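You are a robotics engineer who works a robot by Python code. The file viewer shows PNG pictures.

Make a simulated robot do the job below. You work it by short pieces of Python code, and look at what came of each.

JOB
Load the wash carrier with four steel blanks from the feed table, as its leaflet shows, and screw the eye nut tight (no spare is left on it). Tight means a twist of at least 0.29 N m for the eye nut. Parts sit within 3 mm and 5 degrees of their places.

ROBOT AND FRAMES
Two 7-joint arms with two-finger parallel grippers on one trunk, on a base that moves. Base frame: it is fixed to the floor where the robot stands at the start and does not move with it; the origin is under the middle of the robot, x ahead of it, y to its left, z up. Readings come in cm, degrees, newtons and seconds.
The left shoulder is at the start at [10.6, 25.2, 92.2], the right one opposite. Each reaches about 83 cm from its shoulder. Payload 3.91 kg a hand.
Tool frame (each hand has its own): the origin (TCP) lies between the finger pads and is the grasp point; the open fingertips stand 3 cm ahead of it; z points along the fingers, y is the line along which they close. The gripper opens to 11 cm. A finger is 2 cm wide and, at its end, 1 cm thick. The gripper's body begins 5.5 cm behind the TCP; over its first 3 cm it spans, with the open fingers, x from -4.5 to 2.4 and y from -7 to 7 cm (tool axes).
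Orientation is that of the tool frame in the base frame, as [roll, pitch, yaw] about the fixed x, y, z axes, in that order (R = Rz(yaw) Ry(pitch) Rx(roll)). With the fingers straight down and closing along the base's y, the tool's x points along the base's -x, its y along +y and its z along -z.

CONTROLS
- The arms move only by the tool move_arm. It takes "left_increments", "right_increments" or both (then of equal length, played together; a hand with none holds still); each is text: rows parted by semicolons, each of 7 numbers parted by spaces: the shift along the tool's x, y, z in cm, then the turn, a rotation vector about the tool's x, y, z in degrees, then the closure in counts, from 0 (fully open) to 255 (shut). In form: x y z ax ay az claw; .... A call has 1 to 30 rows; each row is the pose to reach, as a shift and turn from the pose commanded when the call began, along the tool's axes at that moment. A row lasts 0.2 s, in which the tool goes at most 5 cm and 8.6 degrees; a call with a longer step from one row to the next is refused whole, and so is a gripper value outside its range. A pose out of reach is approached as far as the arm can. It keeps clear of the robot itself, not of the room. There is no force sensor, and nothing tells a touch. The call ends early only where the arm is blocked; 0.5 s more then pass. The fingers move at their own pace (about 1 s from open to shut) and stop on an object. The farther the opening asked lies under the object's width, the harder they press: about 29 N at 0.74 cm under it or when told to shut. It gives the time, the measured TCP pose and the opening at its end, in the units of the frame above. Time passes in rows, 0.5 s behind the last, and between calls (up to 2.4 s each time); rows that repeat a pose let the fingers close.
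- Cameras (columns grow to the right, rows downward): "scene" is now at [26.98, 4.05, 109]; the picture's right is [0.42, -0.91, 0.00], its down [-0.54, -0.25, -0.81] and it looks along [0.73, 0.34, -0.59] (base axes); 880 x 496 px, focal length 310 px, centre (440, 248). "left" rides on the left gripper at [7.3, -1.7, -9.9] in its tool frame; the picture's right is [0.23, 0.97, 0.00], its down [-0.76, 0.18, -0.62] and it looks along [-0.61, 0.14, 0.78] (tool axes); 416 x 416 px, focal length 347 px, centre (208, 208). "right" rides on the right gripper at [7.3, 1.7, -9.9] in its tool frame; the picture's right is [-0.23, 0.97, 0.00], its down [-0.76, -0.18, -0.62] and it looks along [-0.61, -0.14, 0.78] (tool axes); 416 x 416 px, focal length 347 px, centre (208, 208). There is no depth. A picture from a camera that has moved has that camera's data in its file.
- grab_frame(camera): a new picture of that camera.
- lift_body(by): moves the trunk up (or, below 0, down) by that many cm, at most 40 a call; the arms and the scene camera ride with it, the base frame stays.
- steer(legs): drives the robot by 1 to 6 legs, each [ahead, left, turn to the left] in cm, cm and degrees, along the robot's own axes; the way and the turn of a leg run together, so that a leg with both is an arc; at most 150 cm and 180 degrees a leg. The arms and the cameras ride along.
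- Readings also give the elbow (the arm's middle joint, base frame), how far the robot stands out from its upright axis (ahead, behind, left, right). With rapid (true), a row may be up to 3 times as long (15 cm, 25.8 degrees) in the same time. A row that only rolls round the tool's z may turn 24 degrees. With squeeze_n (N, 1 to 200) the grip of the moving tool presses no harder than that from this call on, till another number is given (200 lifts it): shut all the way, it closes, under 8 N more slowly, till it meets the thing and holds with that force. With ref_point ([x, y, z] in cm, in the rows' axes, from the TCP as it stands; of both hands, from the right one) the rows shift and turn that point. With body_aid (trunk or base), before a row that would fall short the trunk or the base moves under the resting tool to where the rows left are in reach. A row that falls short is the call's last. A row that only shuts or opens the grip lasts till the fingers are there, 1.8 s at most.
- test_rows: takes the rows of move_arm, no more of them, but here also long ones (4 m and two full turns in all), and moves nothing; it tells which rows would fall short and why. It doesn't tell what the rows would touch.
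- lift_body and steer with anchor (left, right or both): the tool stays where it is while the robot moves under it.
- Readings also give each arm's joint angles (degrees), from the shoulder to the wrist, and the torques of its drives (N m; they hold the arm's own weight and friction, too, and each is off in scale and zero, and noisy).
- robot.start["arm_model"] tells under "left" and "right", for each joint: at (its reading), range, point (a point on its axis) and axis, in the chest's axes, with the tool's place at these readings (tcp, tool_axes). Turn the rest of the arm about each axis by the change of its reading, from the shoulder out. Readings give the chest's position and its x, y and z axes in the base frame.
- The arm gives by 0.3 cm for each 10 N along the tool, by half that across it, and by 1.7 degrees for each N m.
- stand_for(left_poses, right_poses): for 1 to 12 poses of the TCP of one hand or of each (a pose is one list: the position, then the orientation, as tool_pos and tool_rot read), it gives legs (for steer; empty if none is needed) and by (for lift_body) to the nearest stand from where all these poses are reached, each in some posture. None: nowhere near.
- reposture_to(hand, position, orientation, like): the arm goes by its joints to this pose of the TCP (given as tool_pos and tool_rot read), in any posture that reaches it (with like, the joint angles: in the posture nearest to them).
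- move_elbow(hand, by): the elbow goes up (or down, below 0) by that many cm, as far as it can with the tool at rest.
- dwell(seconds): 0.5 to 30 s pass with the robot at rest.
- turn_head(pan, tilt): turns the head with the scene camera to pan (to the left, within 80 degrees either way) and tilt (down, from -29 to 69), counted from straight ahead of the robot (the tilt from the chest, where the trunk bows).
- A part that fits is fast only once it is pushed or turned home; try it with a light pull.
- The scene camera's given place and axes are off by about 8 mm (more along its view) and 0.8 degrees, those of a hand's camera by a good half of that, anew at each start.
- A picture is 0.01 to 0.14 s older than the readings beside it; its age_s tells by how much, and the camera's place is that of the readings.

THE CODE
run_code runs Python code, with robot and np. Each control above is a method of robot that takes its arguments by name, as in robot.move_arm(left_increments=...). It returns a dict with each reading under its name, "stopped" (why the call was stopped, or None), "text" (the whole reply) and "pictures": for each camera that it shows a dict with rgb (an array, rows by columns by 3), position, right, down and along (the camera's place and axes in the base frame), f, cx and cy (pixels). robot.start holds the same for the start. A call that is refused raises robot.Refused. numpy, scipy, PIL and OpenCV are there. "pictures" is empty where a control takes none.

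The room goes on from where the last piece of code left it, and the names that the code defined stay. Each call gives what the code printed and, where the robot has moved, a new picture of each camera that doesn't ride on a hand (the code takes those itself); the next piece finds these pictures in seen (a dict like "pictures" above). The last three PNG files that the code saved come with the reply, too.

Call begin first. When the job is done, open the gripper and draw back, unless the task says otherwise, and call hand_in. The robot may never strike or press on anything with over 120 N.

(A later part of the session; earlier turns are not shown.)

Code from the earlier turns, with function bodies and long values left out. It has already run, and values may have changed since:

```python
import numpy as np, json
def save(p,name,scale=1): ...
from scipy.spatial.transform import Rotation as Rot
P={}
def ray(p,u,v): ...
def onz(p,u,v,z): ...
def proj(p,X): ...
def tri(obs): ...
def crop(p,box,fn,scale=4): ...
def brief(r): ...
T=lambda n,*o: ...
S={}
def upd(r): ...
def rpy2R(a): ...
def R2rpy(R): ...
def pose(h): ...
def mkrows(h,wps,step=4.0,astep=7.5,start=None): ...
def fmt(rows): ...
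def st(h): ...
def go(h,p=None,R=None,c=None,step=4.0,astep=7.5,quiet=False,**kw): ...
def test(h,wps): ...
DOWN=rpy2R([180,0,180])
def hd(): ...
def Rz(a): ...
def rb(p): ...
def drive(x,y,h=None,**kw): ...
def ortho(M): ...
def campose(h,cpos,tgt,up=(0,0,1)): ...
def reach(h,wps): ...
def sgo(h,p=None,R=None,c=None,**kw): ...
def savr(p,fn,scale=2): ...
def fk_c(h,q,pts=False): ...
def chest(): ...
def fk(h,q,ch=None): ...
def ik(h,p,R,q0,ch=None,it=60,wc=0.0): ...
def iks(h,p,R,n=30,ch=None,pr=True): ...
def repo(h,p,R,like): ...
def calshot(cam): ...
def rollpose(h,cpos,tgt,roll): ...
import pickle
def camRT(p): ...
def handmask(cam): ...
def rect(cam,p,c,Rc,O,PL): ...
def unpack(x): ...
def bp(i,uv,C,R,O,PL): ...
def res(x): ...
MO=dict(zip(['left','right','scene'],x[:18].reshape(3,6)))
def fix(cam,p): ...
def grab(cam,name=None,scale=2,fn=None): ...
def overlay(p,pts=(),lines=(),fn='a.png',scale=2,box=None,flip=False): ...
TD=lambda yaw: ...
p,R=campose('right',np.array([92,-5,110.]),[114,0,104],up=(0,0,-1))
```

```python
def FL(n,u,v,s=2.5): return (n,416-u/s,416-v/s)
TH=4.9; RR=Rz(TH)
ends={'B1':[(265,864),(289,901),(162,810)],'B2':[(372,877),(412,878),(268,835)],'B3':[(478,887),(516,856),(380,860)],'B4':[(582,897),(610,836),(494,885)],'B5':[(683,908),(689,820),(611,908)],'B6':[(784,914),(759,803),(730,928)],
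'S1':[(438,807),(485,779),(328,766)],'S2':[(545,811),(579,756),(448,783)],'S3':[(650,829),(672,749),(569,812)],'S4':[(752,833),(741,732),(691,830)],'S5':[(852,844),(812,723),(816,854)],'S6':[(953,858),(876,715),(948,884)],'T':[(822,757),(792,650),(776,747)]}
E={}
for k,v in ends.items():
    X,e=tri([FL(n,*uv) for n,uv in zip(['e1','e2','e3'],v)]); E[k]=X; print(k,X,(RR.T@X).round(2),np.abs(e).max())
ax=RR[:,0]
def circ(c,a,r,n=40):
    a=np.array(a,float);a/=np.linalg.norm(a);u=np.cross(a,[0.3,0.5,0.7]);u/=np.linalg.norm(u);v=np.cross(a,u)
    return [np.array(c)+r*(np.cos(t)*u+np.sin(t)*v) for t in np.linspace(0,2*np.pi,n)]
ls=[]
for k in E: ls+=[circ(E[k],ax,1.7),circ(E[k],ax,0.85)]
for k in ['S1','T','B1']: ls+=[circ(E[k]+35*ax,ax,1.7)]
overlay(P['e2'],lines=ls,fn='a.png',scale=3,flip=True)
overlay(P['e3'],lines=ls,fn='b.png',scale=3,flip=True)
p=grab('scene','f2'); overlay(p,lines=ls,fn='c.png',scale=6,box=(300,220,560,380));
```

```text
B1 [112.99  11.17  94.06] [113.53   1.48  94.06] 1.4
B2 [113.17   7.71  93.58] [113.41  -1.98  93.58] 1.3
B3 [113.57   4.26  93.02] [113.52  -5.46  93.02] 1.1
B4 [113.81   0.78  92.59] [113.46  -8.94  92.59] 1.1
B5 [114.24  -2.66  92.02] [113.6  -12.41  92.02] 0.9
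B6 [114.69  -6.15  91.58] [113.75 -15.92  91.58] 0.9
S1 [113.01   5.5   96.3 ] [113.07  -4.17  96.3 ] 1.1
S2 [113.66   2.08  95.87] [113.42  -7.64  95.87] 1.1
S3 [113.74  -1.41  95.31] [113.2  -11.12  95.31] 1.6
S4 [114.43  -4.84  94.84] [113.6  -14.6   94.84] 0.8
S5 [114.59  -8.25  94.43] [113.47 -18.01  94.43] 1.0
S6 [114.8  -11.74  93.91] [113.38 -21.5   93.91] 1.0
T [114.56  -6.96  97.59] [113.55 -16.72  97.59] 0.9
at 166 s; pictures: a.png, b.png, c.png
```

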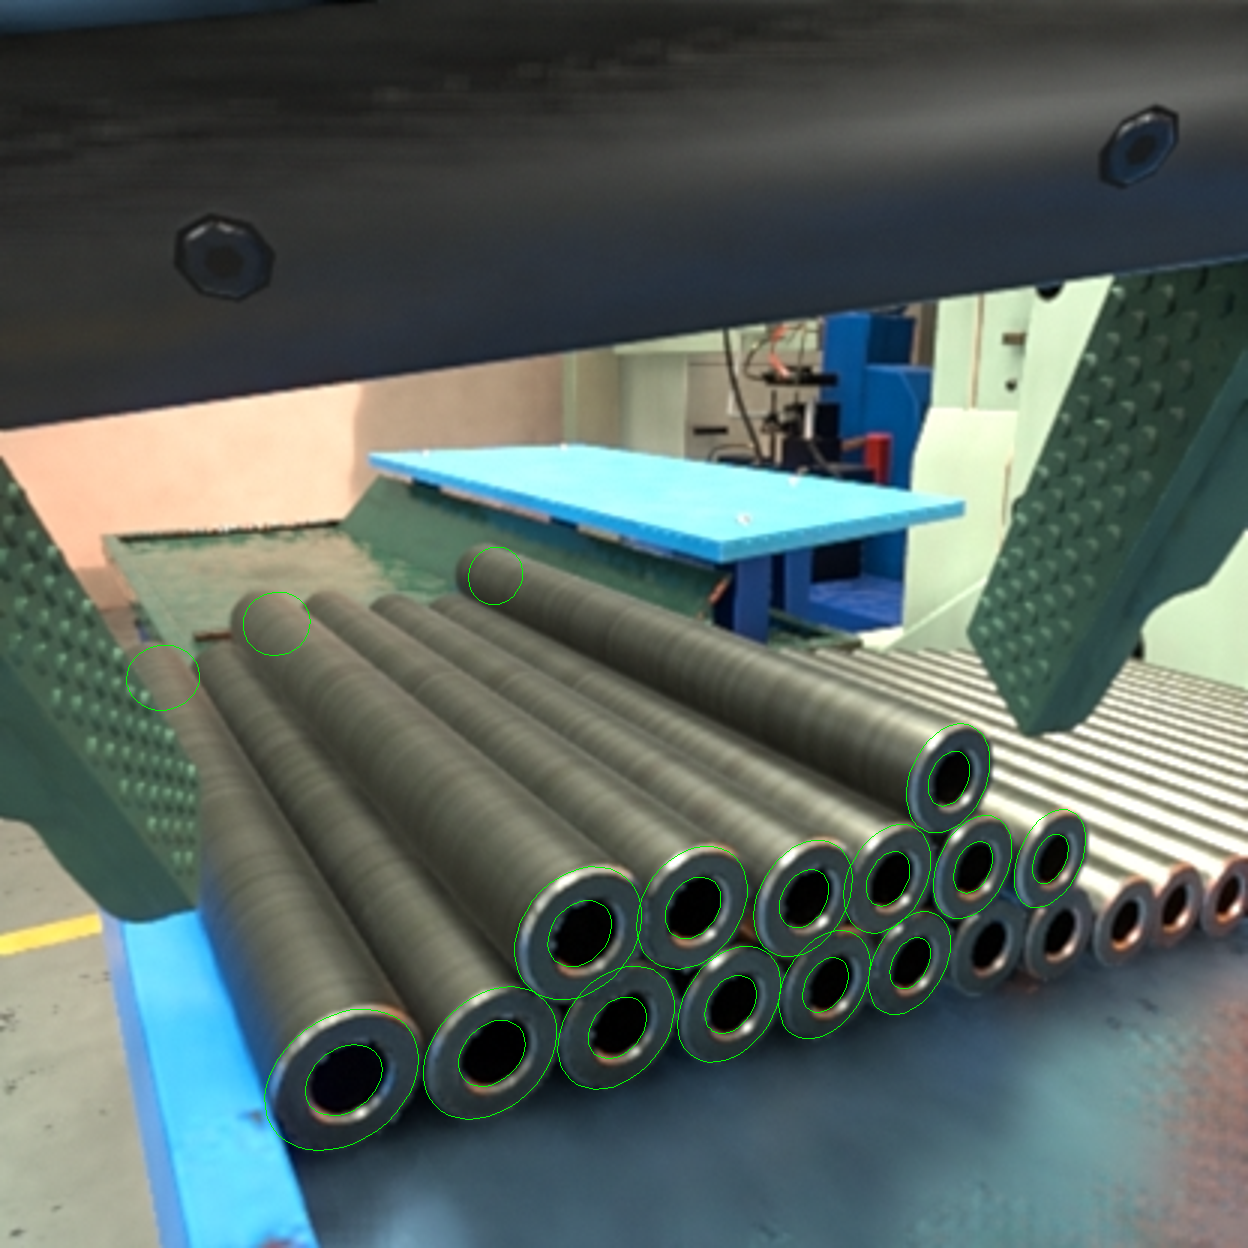

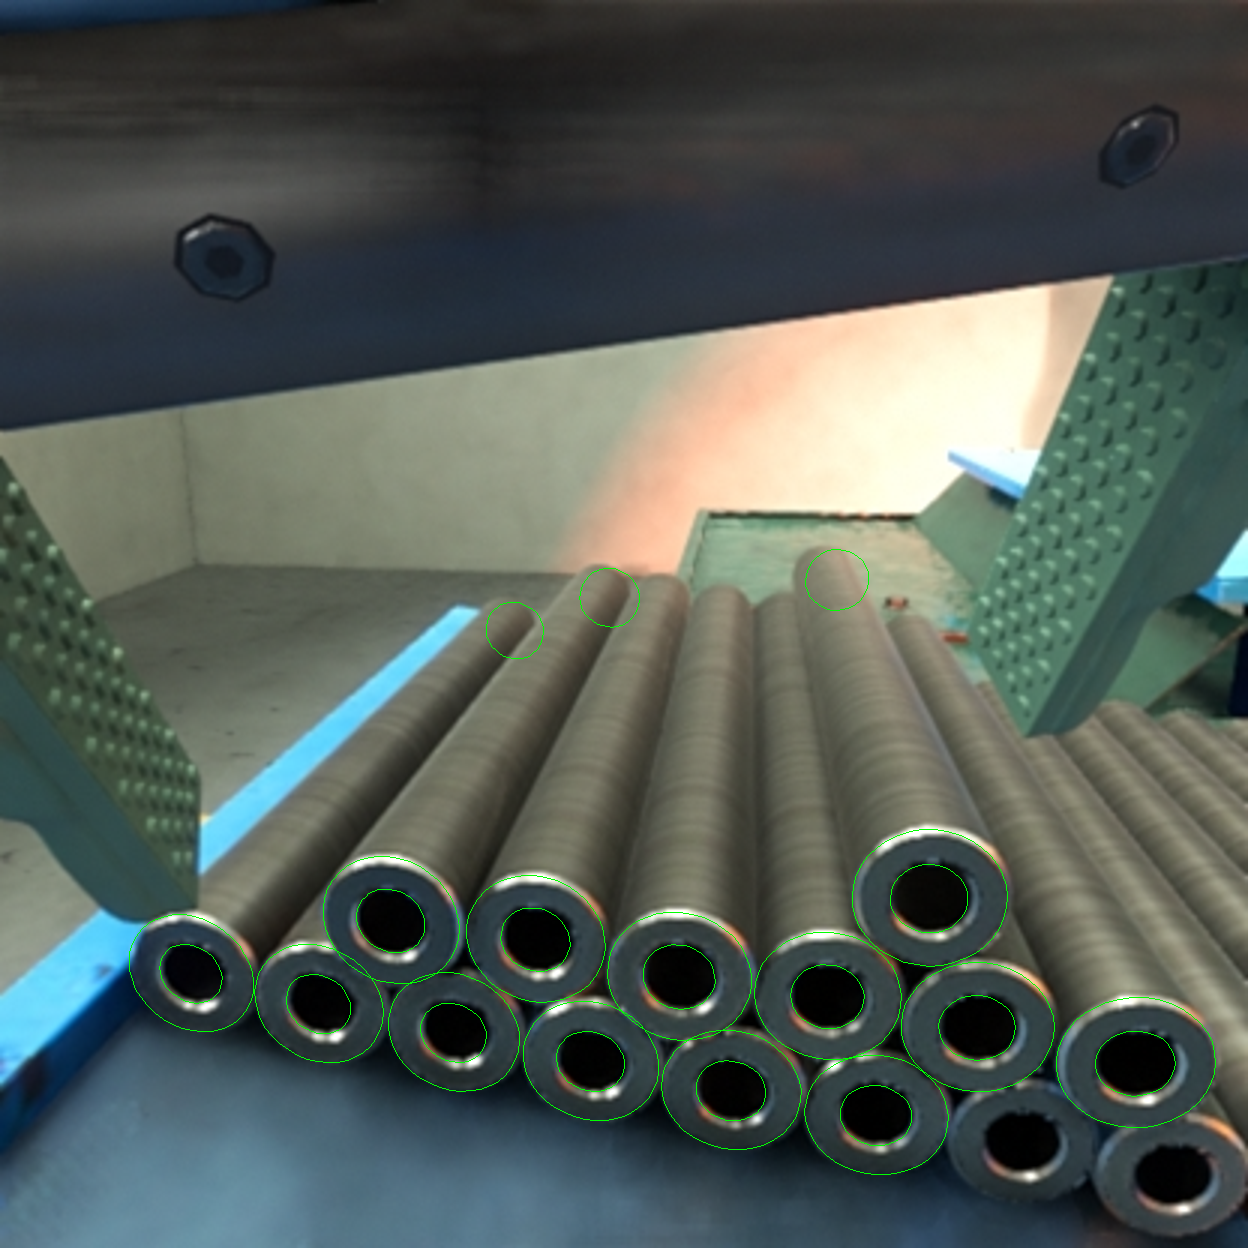

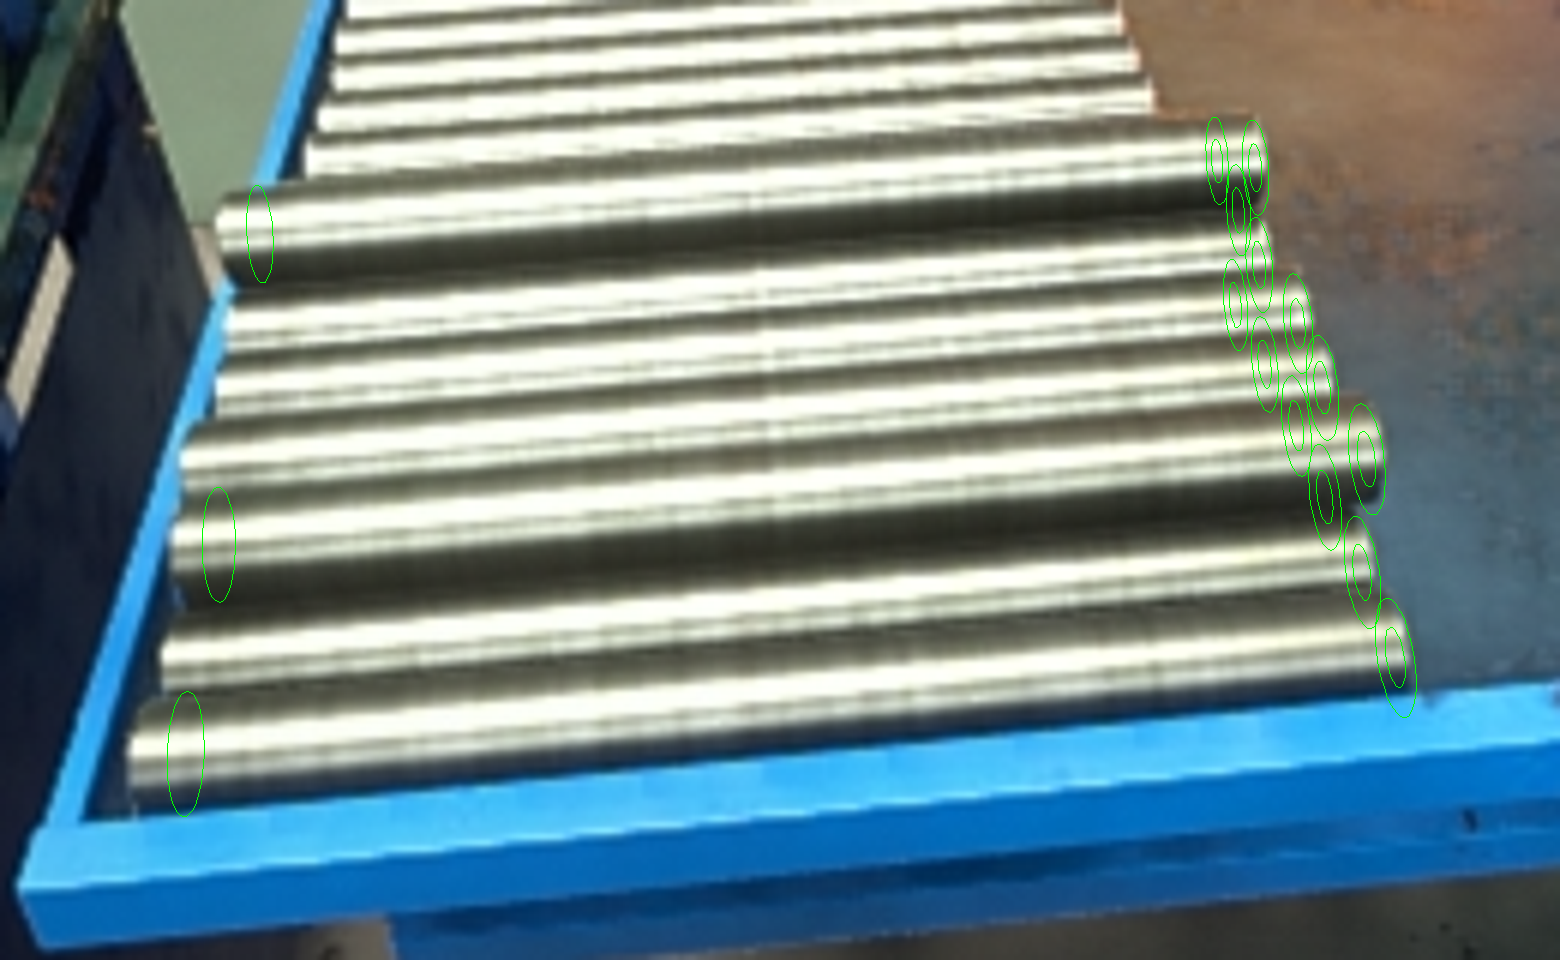

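```python
TH=5.7; RR=Rz(TH); ax=RR[:,0]
sgo('right',[100,10,118],TD(-50))
sgo('right',rb([40,-28,116.]),TD(hd()))
drive(131,70,-168)
upd(robot.turn_head(pan=20,tilt=35))
r=upd(robot.lift_body(by=-5)); brief(r); print(r['chest axes'])
p=grab('scene','c0',2,'a.png')
```

```text
right [99.94, 9.93, 117.95] [-179.9, -0.2, 130.0] open 11.02 q [129.9, 46.4, -102.1, 91.6, 107.1, -96.1, 4.5] elb [80.79, 33.81, 133.13] stopped None
right [100.36, 19.47, 115.95] [-180.0, 0.2, 90.4] open 11.02 q [133.2, 57.4, -104.1, 115.3, 108.2, -93.0, 56.3] elb [76.5, 38.75, 132.54] stopped None
at [130.62, 70.16, -168.8] None
stopped None
clock 177.0
left_tool_pos [92.42, 32.16, 111.2]
left_tool_rot [-179.8, -0.2, 11.1]
left_opening 10.99
left_joint angles [107.0, 54.0, -59.3, 109.0, 95.6, -115.5, 55.1]
right_tool_pos [85.98, 89.15, 111.11]
right_tool_rot [179.7, 0.2, 11.8]
right_opening 11.02
right_joint angles [108.6, 57.3, -60.6, 120.2, 101.4, -113.1, 64.2]
robot x, y, heading [130.62, 70.16, -168.8]
chest position [127.41, 69.38, 118.25]
trunk travel left (down, up) [-43.5, 8.0]
stands out [50.4, 28.0, 58.4, 59.3]
[[-0.9028, -0.1826, -0.3894], [0.1982, -0.9802, 0.0], [-0.3817, -0.0771, 0.9211]]
at 177 s; pictures: scene, a.png
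```

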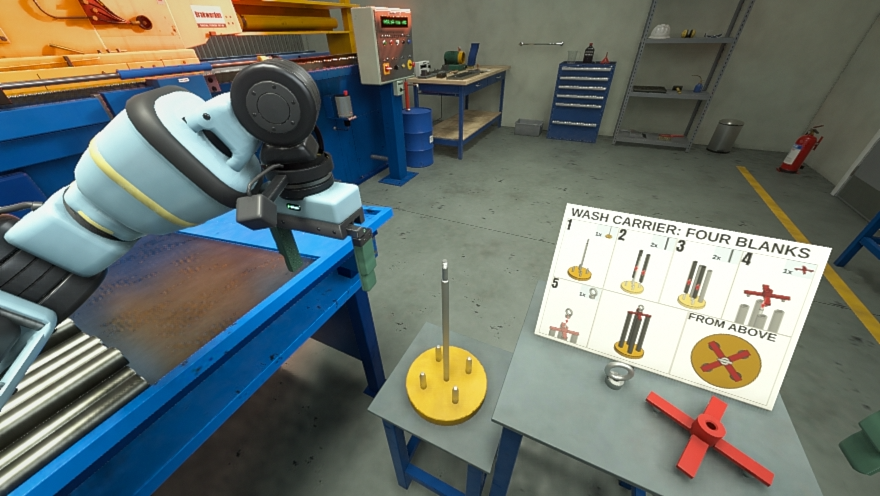

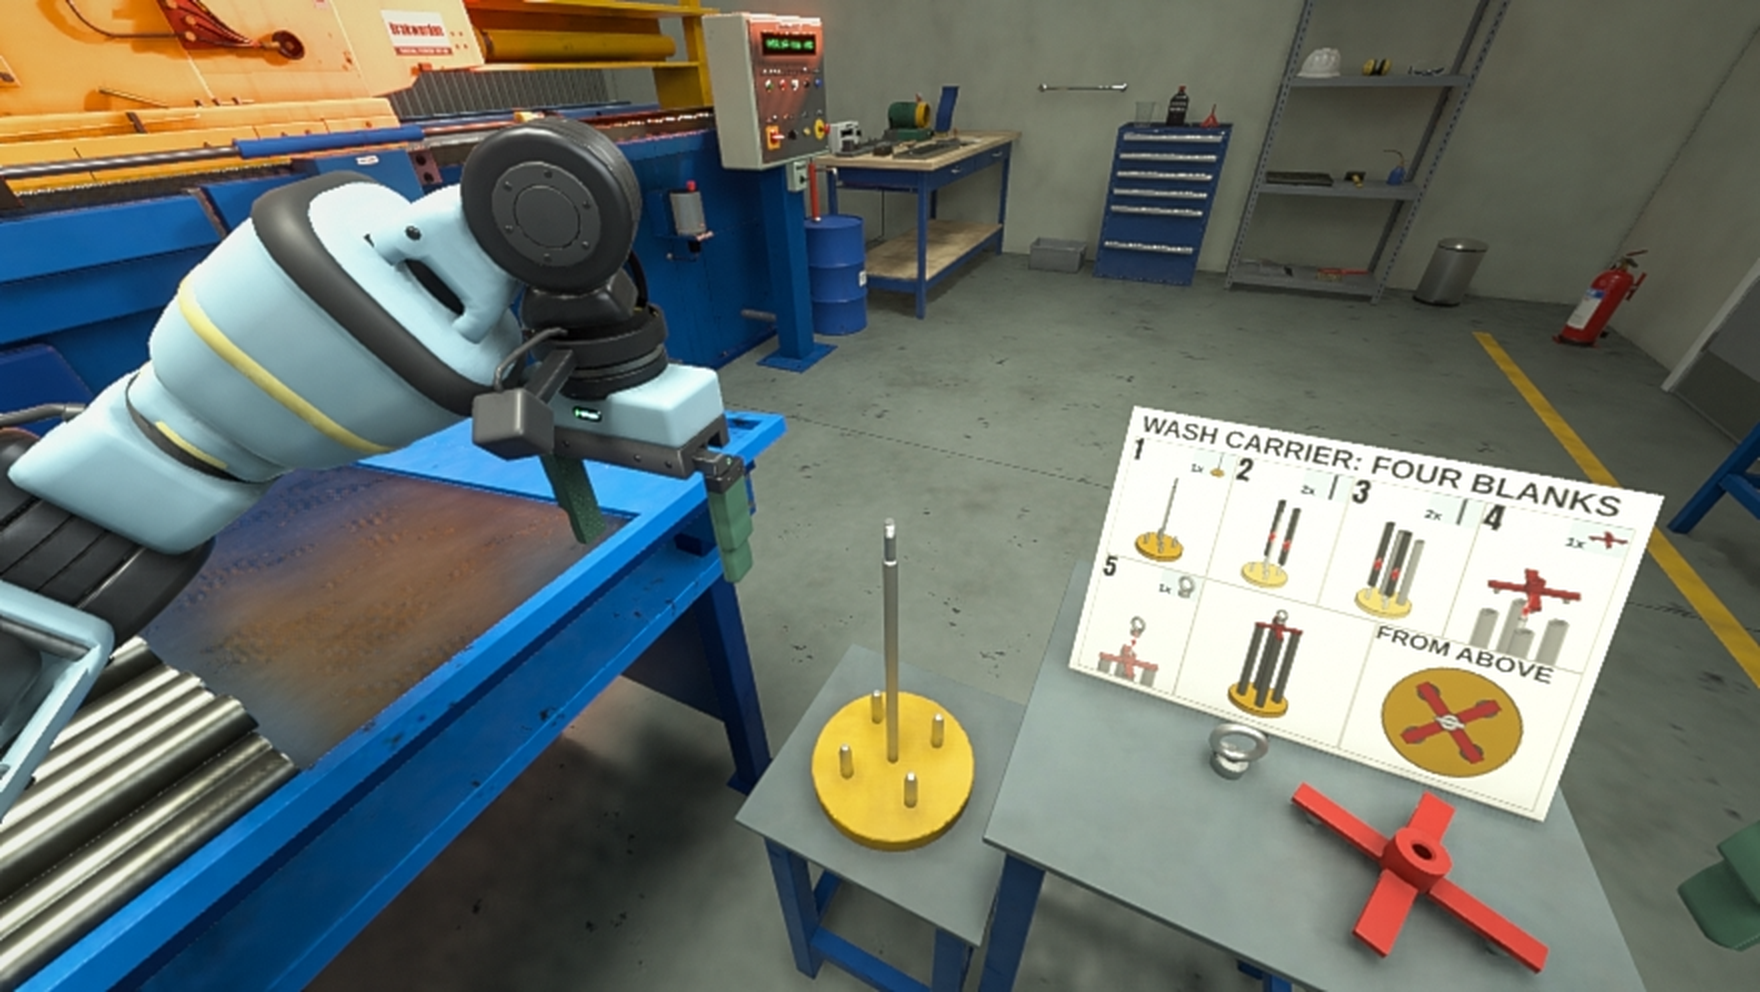

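```python
st('left');st('right')
sgo('right',pose('right')[0]+[0,0,5])
drive(130,84)
st('left')
def HZ(yaw,pitch=90,roll=0):
    # fingers toward heading yaw; pitch 0 = straight down, 90 = level
    return Rz(yaw)@Rot.from_euler('y',-pitch,degrees=True).as_matrix()@DOWN@Rz(roll)
print(HZ(185.7).round(2))
for dz,dx,pit in [(0,0,0)]:
    iks('left',np.array([76,41,77.]),HZ(185.7));print()
    iks('left',np.array([90,38,85.]),HZ(185.7,0));print()
```

```text
left [92.42, 32.16, 111.2] [-179.8, -0.2, 11.1] open 10.99 q [107.0, 54.0, -59.3, 109.0, 95.6, -115.5, 55.1] elb [114.15, 15.15, 116.84] stopped None
right [85.98, 89.15, 111.11] [179.7, 0.2, 11.8] open 11.02 q [108.6, 57.3, -60.6, 120.2, 101.4, -113.1, 64.2] elb [95.65, 115.83, 117.48] stopped None
right [85.85, 89.38, 115.99] [179.7, 0.1, 11.9] open 11.02 q [121.8, 56.7, -68.3, 115.9, 108.4, -113.4, 63.6] elb [95.53, 115.59, 121.89] stopped None
at [130.06, 83.97, -168.5] None
left [91.82, 45.99, 111.08] [-179.9, -0.1, 11.1] open 10.99 q [106.8, 54.0, -59.5, 108.9, 95.5, -115.3, 55.0] elb [113.65, 29.18, 116.61] stopped None
[[ 0.   0.1 -1. ]
 [-0.  -1.  -0.1]
 [-1.   0.  -0. ]]
[ 47.  38. -57.  71.  90.  35. -37.] 61 [121.  37.  93.]
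[ 37.  30. -34.  71.  69.  23. -32.] 53 [123.  41.  89.]
[ 32.  18. -13.  71.  20.  13.   0.] 41 [124.  47.  87.]
[31. 15. -8. 71. -1. 12. 17.] 38 [124.  48.  86.]
[ 31.  10.   0.  71. -32.  14.  41.] 33 [123.  51.  85.]
[ 49.  39. -61.  71. -88. -37. 143.] 29 [120.  37.  94.]
[  34.   -4.   21.   71.  104.  -26. -113.] 19 [121.  57.  85.]
[  42.  -16.   45.   71.   81.  -42. -112.] 7 [116.  63.  87.]

[ 83.  60. -74.  98.  75. -82.  31.] 33 [119.  28. 109.]
[  96.   61.  -91.   98. -100.   76. -148.] 24 [118.  27. 112.]
[-47. 131.  35.  98. 101. -50.  32.] 16 [113.  30. 123.]
[  66.  -22.   49.   98.  -48. -109.  -58.] 1 [105.  64.  96.]
at 180 s; pictures: scene
```

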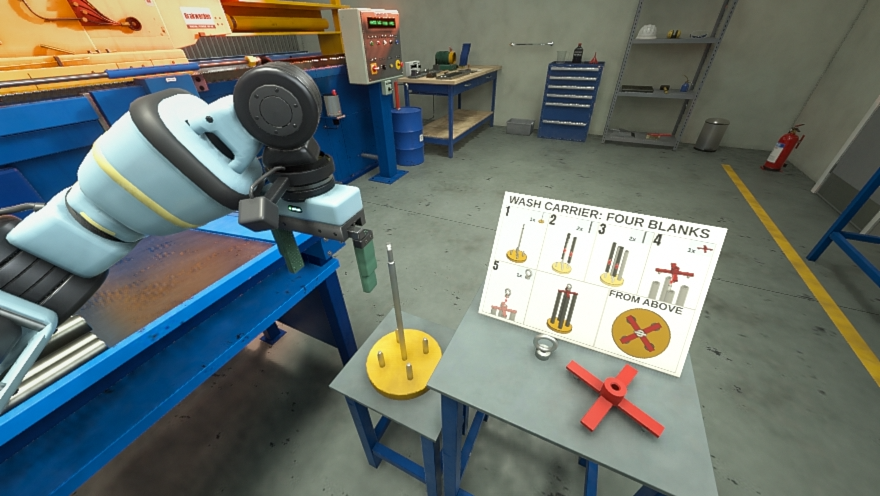

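```python
sgo('left',[93,39,100],HZ(185.7,0))
sgo('left',[91,38,88],HZ(185.7,0))
sgo('left',[88,37,78],HZ(185.7,12))
robot.dwell(seconds=0.5)
savr(grab('left','c1'),'a.png',2.5)
```

```text
left [93.11, 38.9, 100.04] [179.9, 0.0, 5.9] open 10.99 q [98.7, 67.0, -70.3, 109.8, 87.2, -98.3, 36.1] elb [120.87, 26.16, 114.62] stopped None
left [90.97, 38.02, 88.07] [-179.6, -0.2, 5.4] open 10.99 q [88.7, 63.2, -77.0, 101.3, 78.2, -83.5, 31.5] elb [119.69, 27.27, 111.01] stopped None
left [87.96, 37.0, 78.02] [179.9, 11.9, 5.6] open 10.99 q [79.3, 59.8, -80.6, 93.7, 64.9, -61.5, 32.5] elb [119.15, 28.08, 107.09] stopped None
at 185 s; pictures: scene, a.png
```

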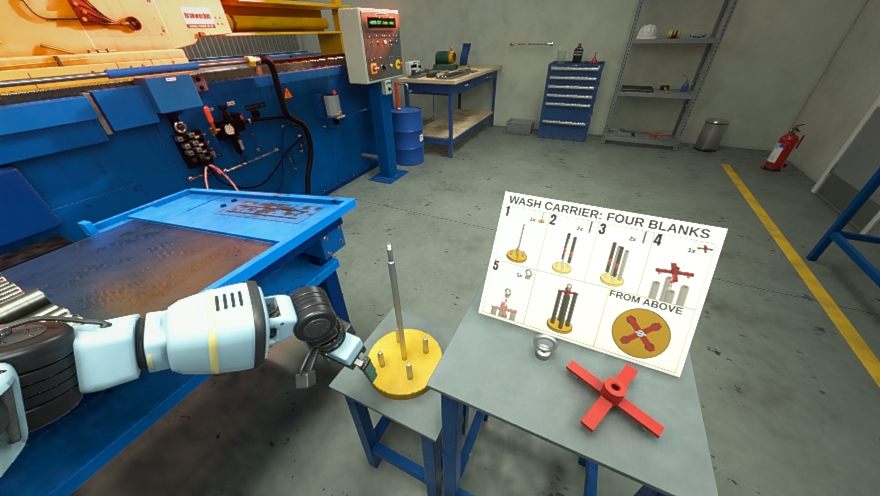

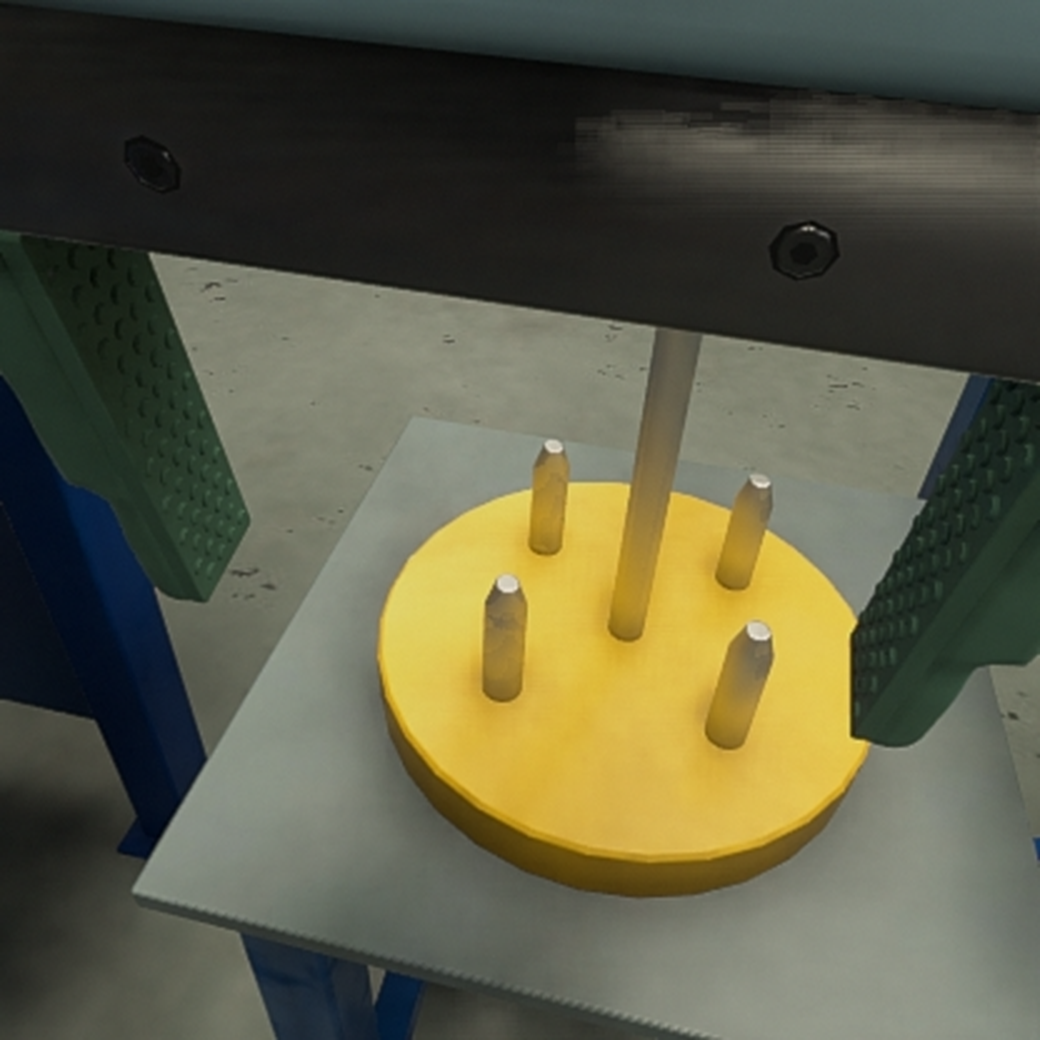

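```python
upd(robot.move_elbow(hand='left',by=-10)); st('left')
ims=[]
for nm,c,t in [('c2',[88,27,83],[70,36,66]),('c3',[92,45,80],[70,37,68]),('c4',[94,36,72],[70,36.5,68])]:
    p,R=campose('left',np.array(c,float),t,up=(0,0,-1)); print(p.round(1))
    if nm=='c2': p,R=campose('left',np.array([92,27,83.]),t,up=(0,0,-1))
    sgo('left',p,R); robot.dwell(seconds=0.5); savr(grab('left',nm),nm+'.png',2.5)
```

```text
left [88.0, 36.98, 77.97] [179.9, 11.9, 5.7] open 10.99 q [48.1, 47.2, -32.6, 93.6, 48.4, -81.2, 18.7] elb [122.26, 32.72, 97.01] stopped None
[79.7 31.2 74.7]
left [82.73, 30.73, 75.54] [175.8, 15.5, -35.9] open 10.99 q [59.2, 44.1, -37.3, 67.2, 61.1, -69.6, -40.8] elb [117.7, 33.44, 98.87] stopped None
[81.8 41.3 74.1]
left [81.78, 41.31, 74.04] [174.2, 23.5, 5.4] open 10.99 q [48.3, 34.9, -35.1, 87.0, 27.9, -71.3, 23.7] elb [119.65, 38.01, 92.85] stopped None
[81.8 36.3 69.6]
left [81.85, 36.23, 69.82] [167.7, 40.2, -18.9] open 10.99 q [42.2, 42.8, -37.6, 77.8, 40.4, -32.9, -3.6] elb [123.73, 35.18, 93.91] stopped None
at 193 s; pictures: scene, c2.png, c3.png, c4.png
```

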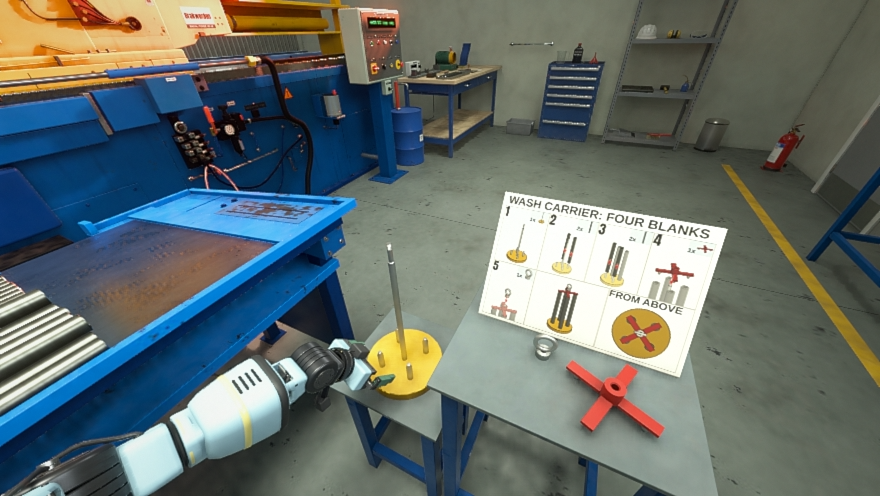

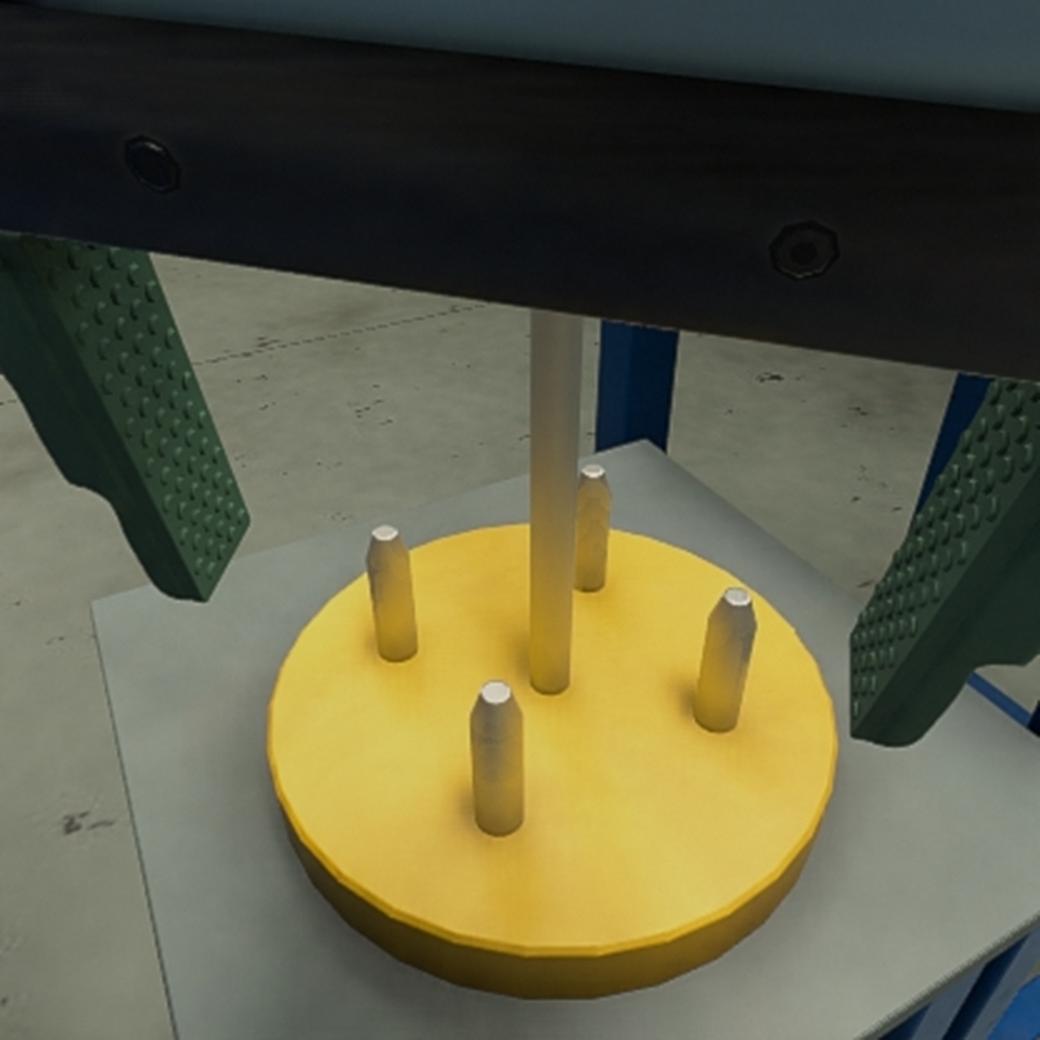

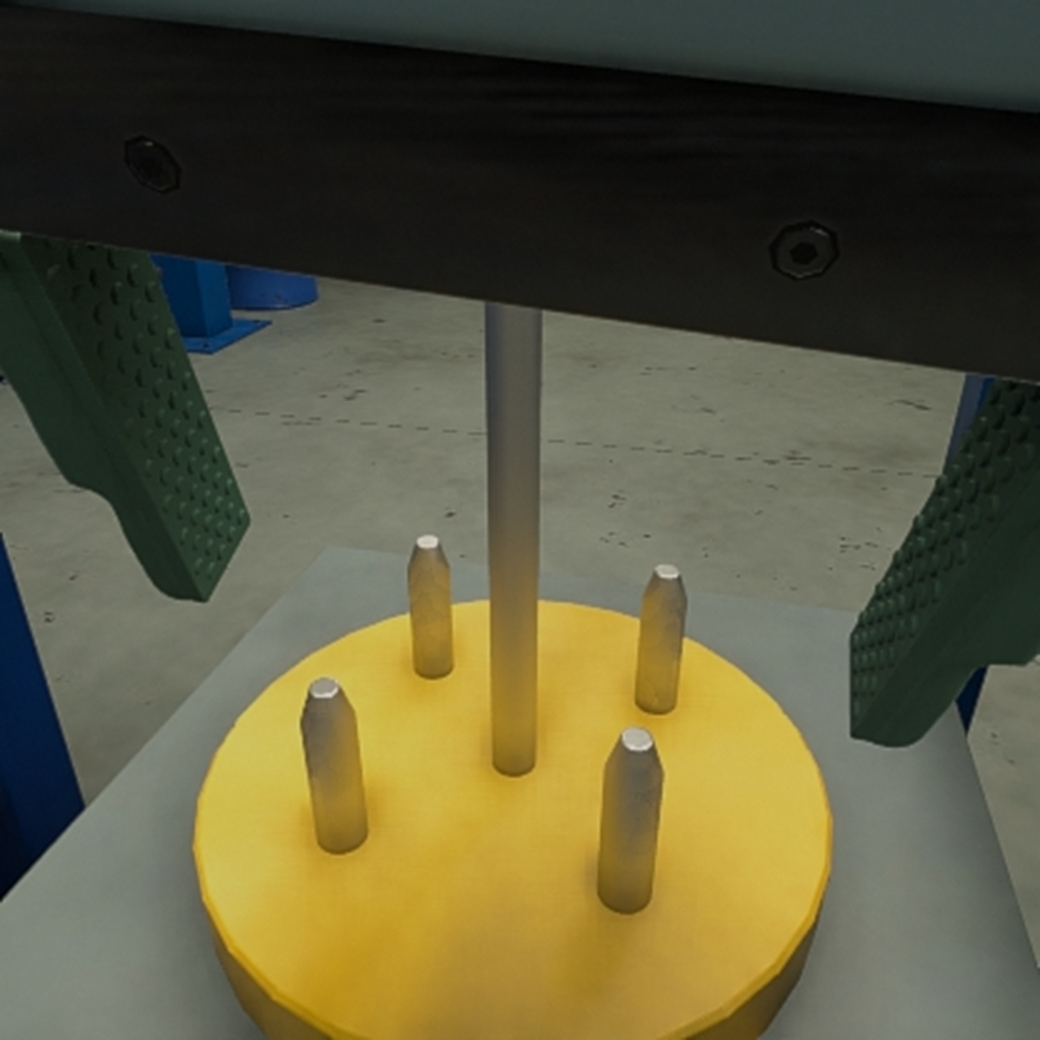

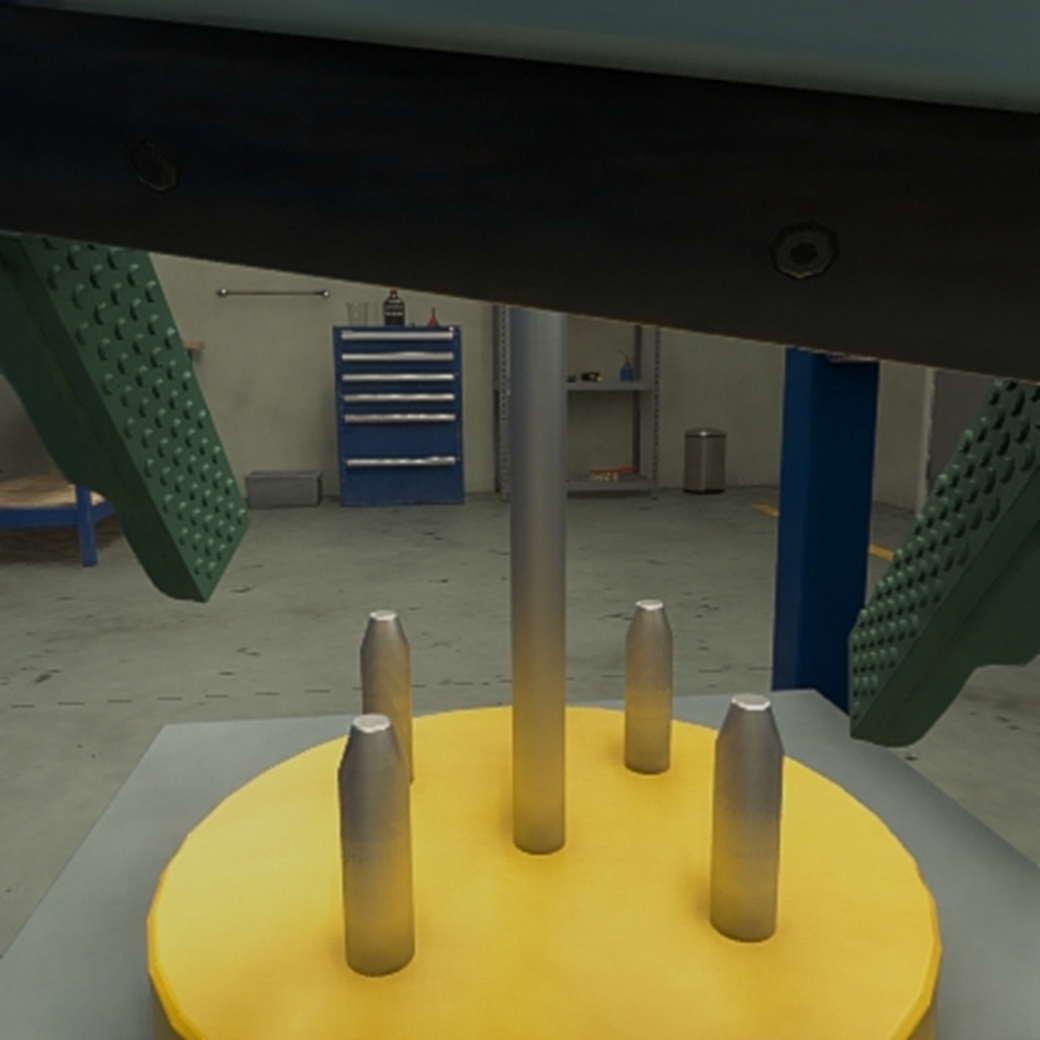

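```python
pins={'FL':[(554,446),(385,533),(427,541),(383,614)],'FR':[(760,481),(593,471),(666,571),(649,604)],'NL':[(507,583),(495,691),(323,687),(371,721)],'NR':[(758,631),(737,597),(636,739),(751,702)]}
PIN={}
for k,v in pins.items():
    X,e=tri([FL(n,*uv) for n,uv in zip(['c1','c2','c3','c4'],v)]); PIN[k]=X; print(k,X,e)
CC=np.mean(list(PIN.values()),0); print(CC)
for k in PIN: d=PIN[k]-CC; print(k,np.hypot(*d[:2]).round(2),np.degrees(np.arctan2(d[1],d[0])).round(1))
Z=np.array([0,0,1.]); ZB=58.3
def carrier_lines():
    ls=[circ([*CC[:2],ZB],Z,10),circ([*CC[:2],ZB],Z,0.7)]
    for k in PIN: ls+=[circ(PIN[k],Z,0.4),circ(PIN[k]-Z*1.2,Z,0.75),circ([*PIN[k][:2],ZB],Z,0.75)]
    return ls
overlay(P['c4'],lines=carrier_lines(),fn='a.png',scale=3,flip=True)
p=grab('scene','c5'); overlay(p,lines=carrier_lines(),fn='b.png',scale=8,box=(340,300,470,410));
```

```text
FL [66.19 31.74 63.77] [[0.6, 0.2], [0.1, 0.5], [-0.5, -1.3], [-0.0, 0.8]]
FR [65.28 40.9  63.76] [[0.6, 0.4], [0.0, 0.2], [-0.6, -1.3], [0.1, 0.7]]
NL [75.37 32.69 63.77] [[0.6, 0.2], [-0.0, -0.0], [-1.0, -1.2], [0.4, 1.3]]
NR [74.41 41.88 63.72] [[0.5, 0.2], [0.1, 0.1], [-0.8, -1.4], [0.5, 1.0]]
[70.3125 36.8025 63.755 ]
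FL 6.53 -129.2
FR 6.49 140.8
NL 6.52 -39.1
NR 6.52 51.1
at 193 s; pictures: a.png, b.png
```

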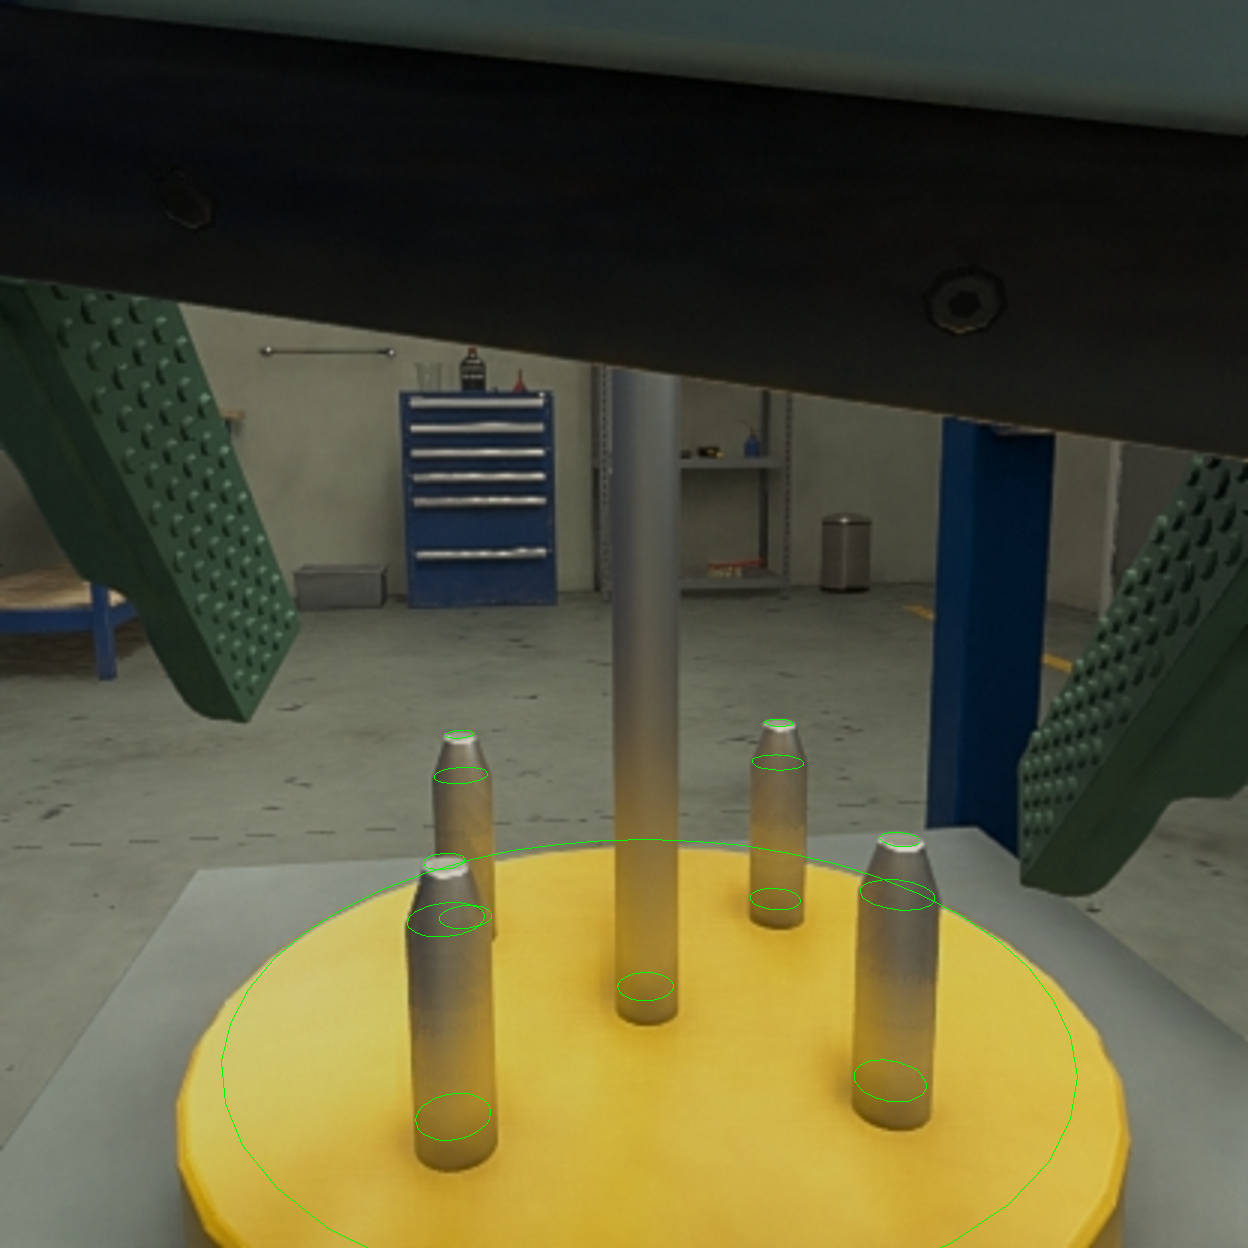

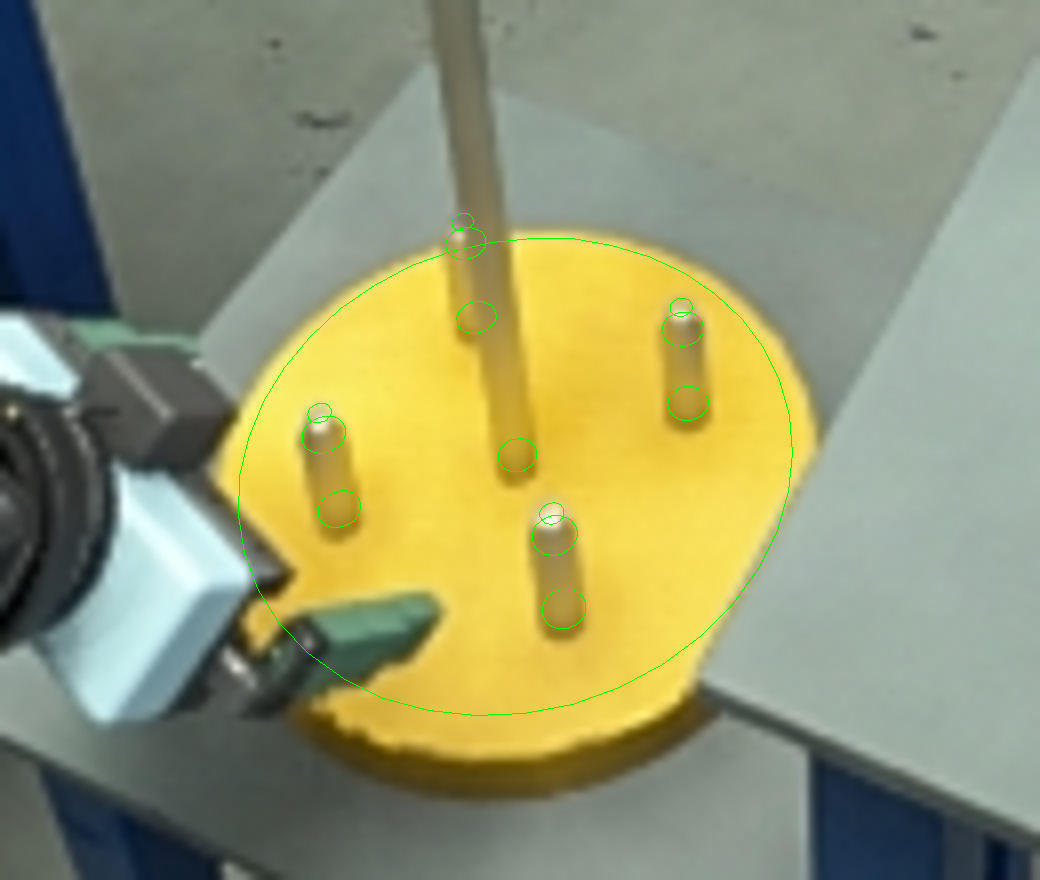

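```python
ZB=57.7
sgo('left',[90,40,85],HZ(185.7,45))
sgo('left',[86,48,102],HZ(185.7,90),c=157)
upd(robot.dwell(seconds=1.0)); st('left')
p0,R0=pose('left')
p,R=campose('right',np.array([96,88,104.]),[96,48,110],up=(0,0,-1)); print(p,R2rpy(R))
iks('right',p,R,n=10)
upd(robot.turn_head(pan=35,tilt=25))
q=grab('scene','g1')
def toolgrid(h,p0,R0,plane='yz',off=0):
    ls=[]
    for a in range(-8,9,2): ls.append([p0+R0@np.array([off,a,z] if plane=='yz' else [a,off,z]) for z in (-25,3)])
    for z in range(-25,4,2): ls.append([p0+R0@np.array([off,a,z] if plane=='yz' else [a,off,z]) for a in (-8,8)])
    return ls
c=proj(q,p0+R0@[0,0,-8]).astype(int); print(c)
overlay(q,pts=[p0],fn='a.png',scale=5,box=(c[0]-130,c[1]-100,c[0]+130,c[1]+100));
```

```text
left [90.1, 39.86, 84.87] [-179.1, 45.0, 6.0] open 10.99 q [21.7, 54.9, -16.2, 120.7, 28.2, -55.4, 34.7] elb [132.91, 31.62, 97.54] stopped None
left [85.89, 48.02, 101.93] [69.2, 89.9, -104.7] open 4.17 q [21.4, 32.1, -11.6, 133.7, -12.1, -40.1, 40.5] elb [131.23, 41.02, 89.03] stopped None
left [85.9, 48.01, 101.89] [79.1, 89.8, -95.0] open 4.17 q [21.3, 32.1, -11.6, 133.6, -12.1, -40.1, 40.5] elb [131.23, 41.02, 89.03] stopped None
[ 96.00206617  75.67700711 105.52769168] [-158.30879221   57.37638745  115.16762101]
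[ 69.  31. -49. 138.  63. -65.  -5.] 6 [ 95. 118.  98.]
[ 98.  43. -80. 138.  62. -41.  11.] 6 [ 91. 122. 111.]
[ 122.   42. -105.  138. -129.   25. -150.] 6 [ 90. 122. 121.]
[ -49.  141.   65.  138. -142.   19. -134.] 6 [ 90. 121. 125.]
[-45. 142.  61. 138.  30. -17.  56.] 5 [ 91. 120. 127.]
[424 386]
at 198 s; pictures: scene, a.png
```

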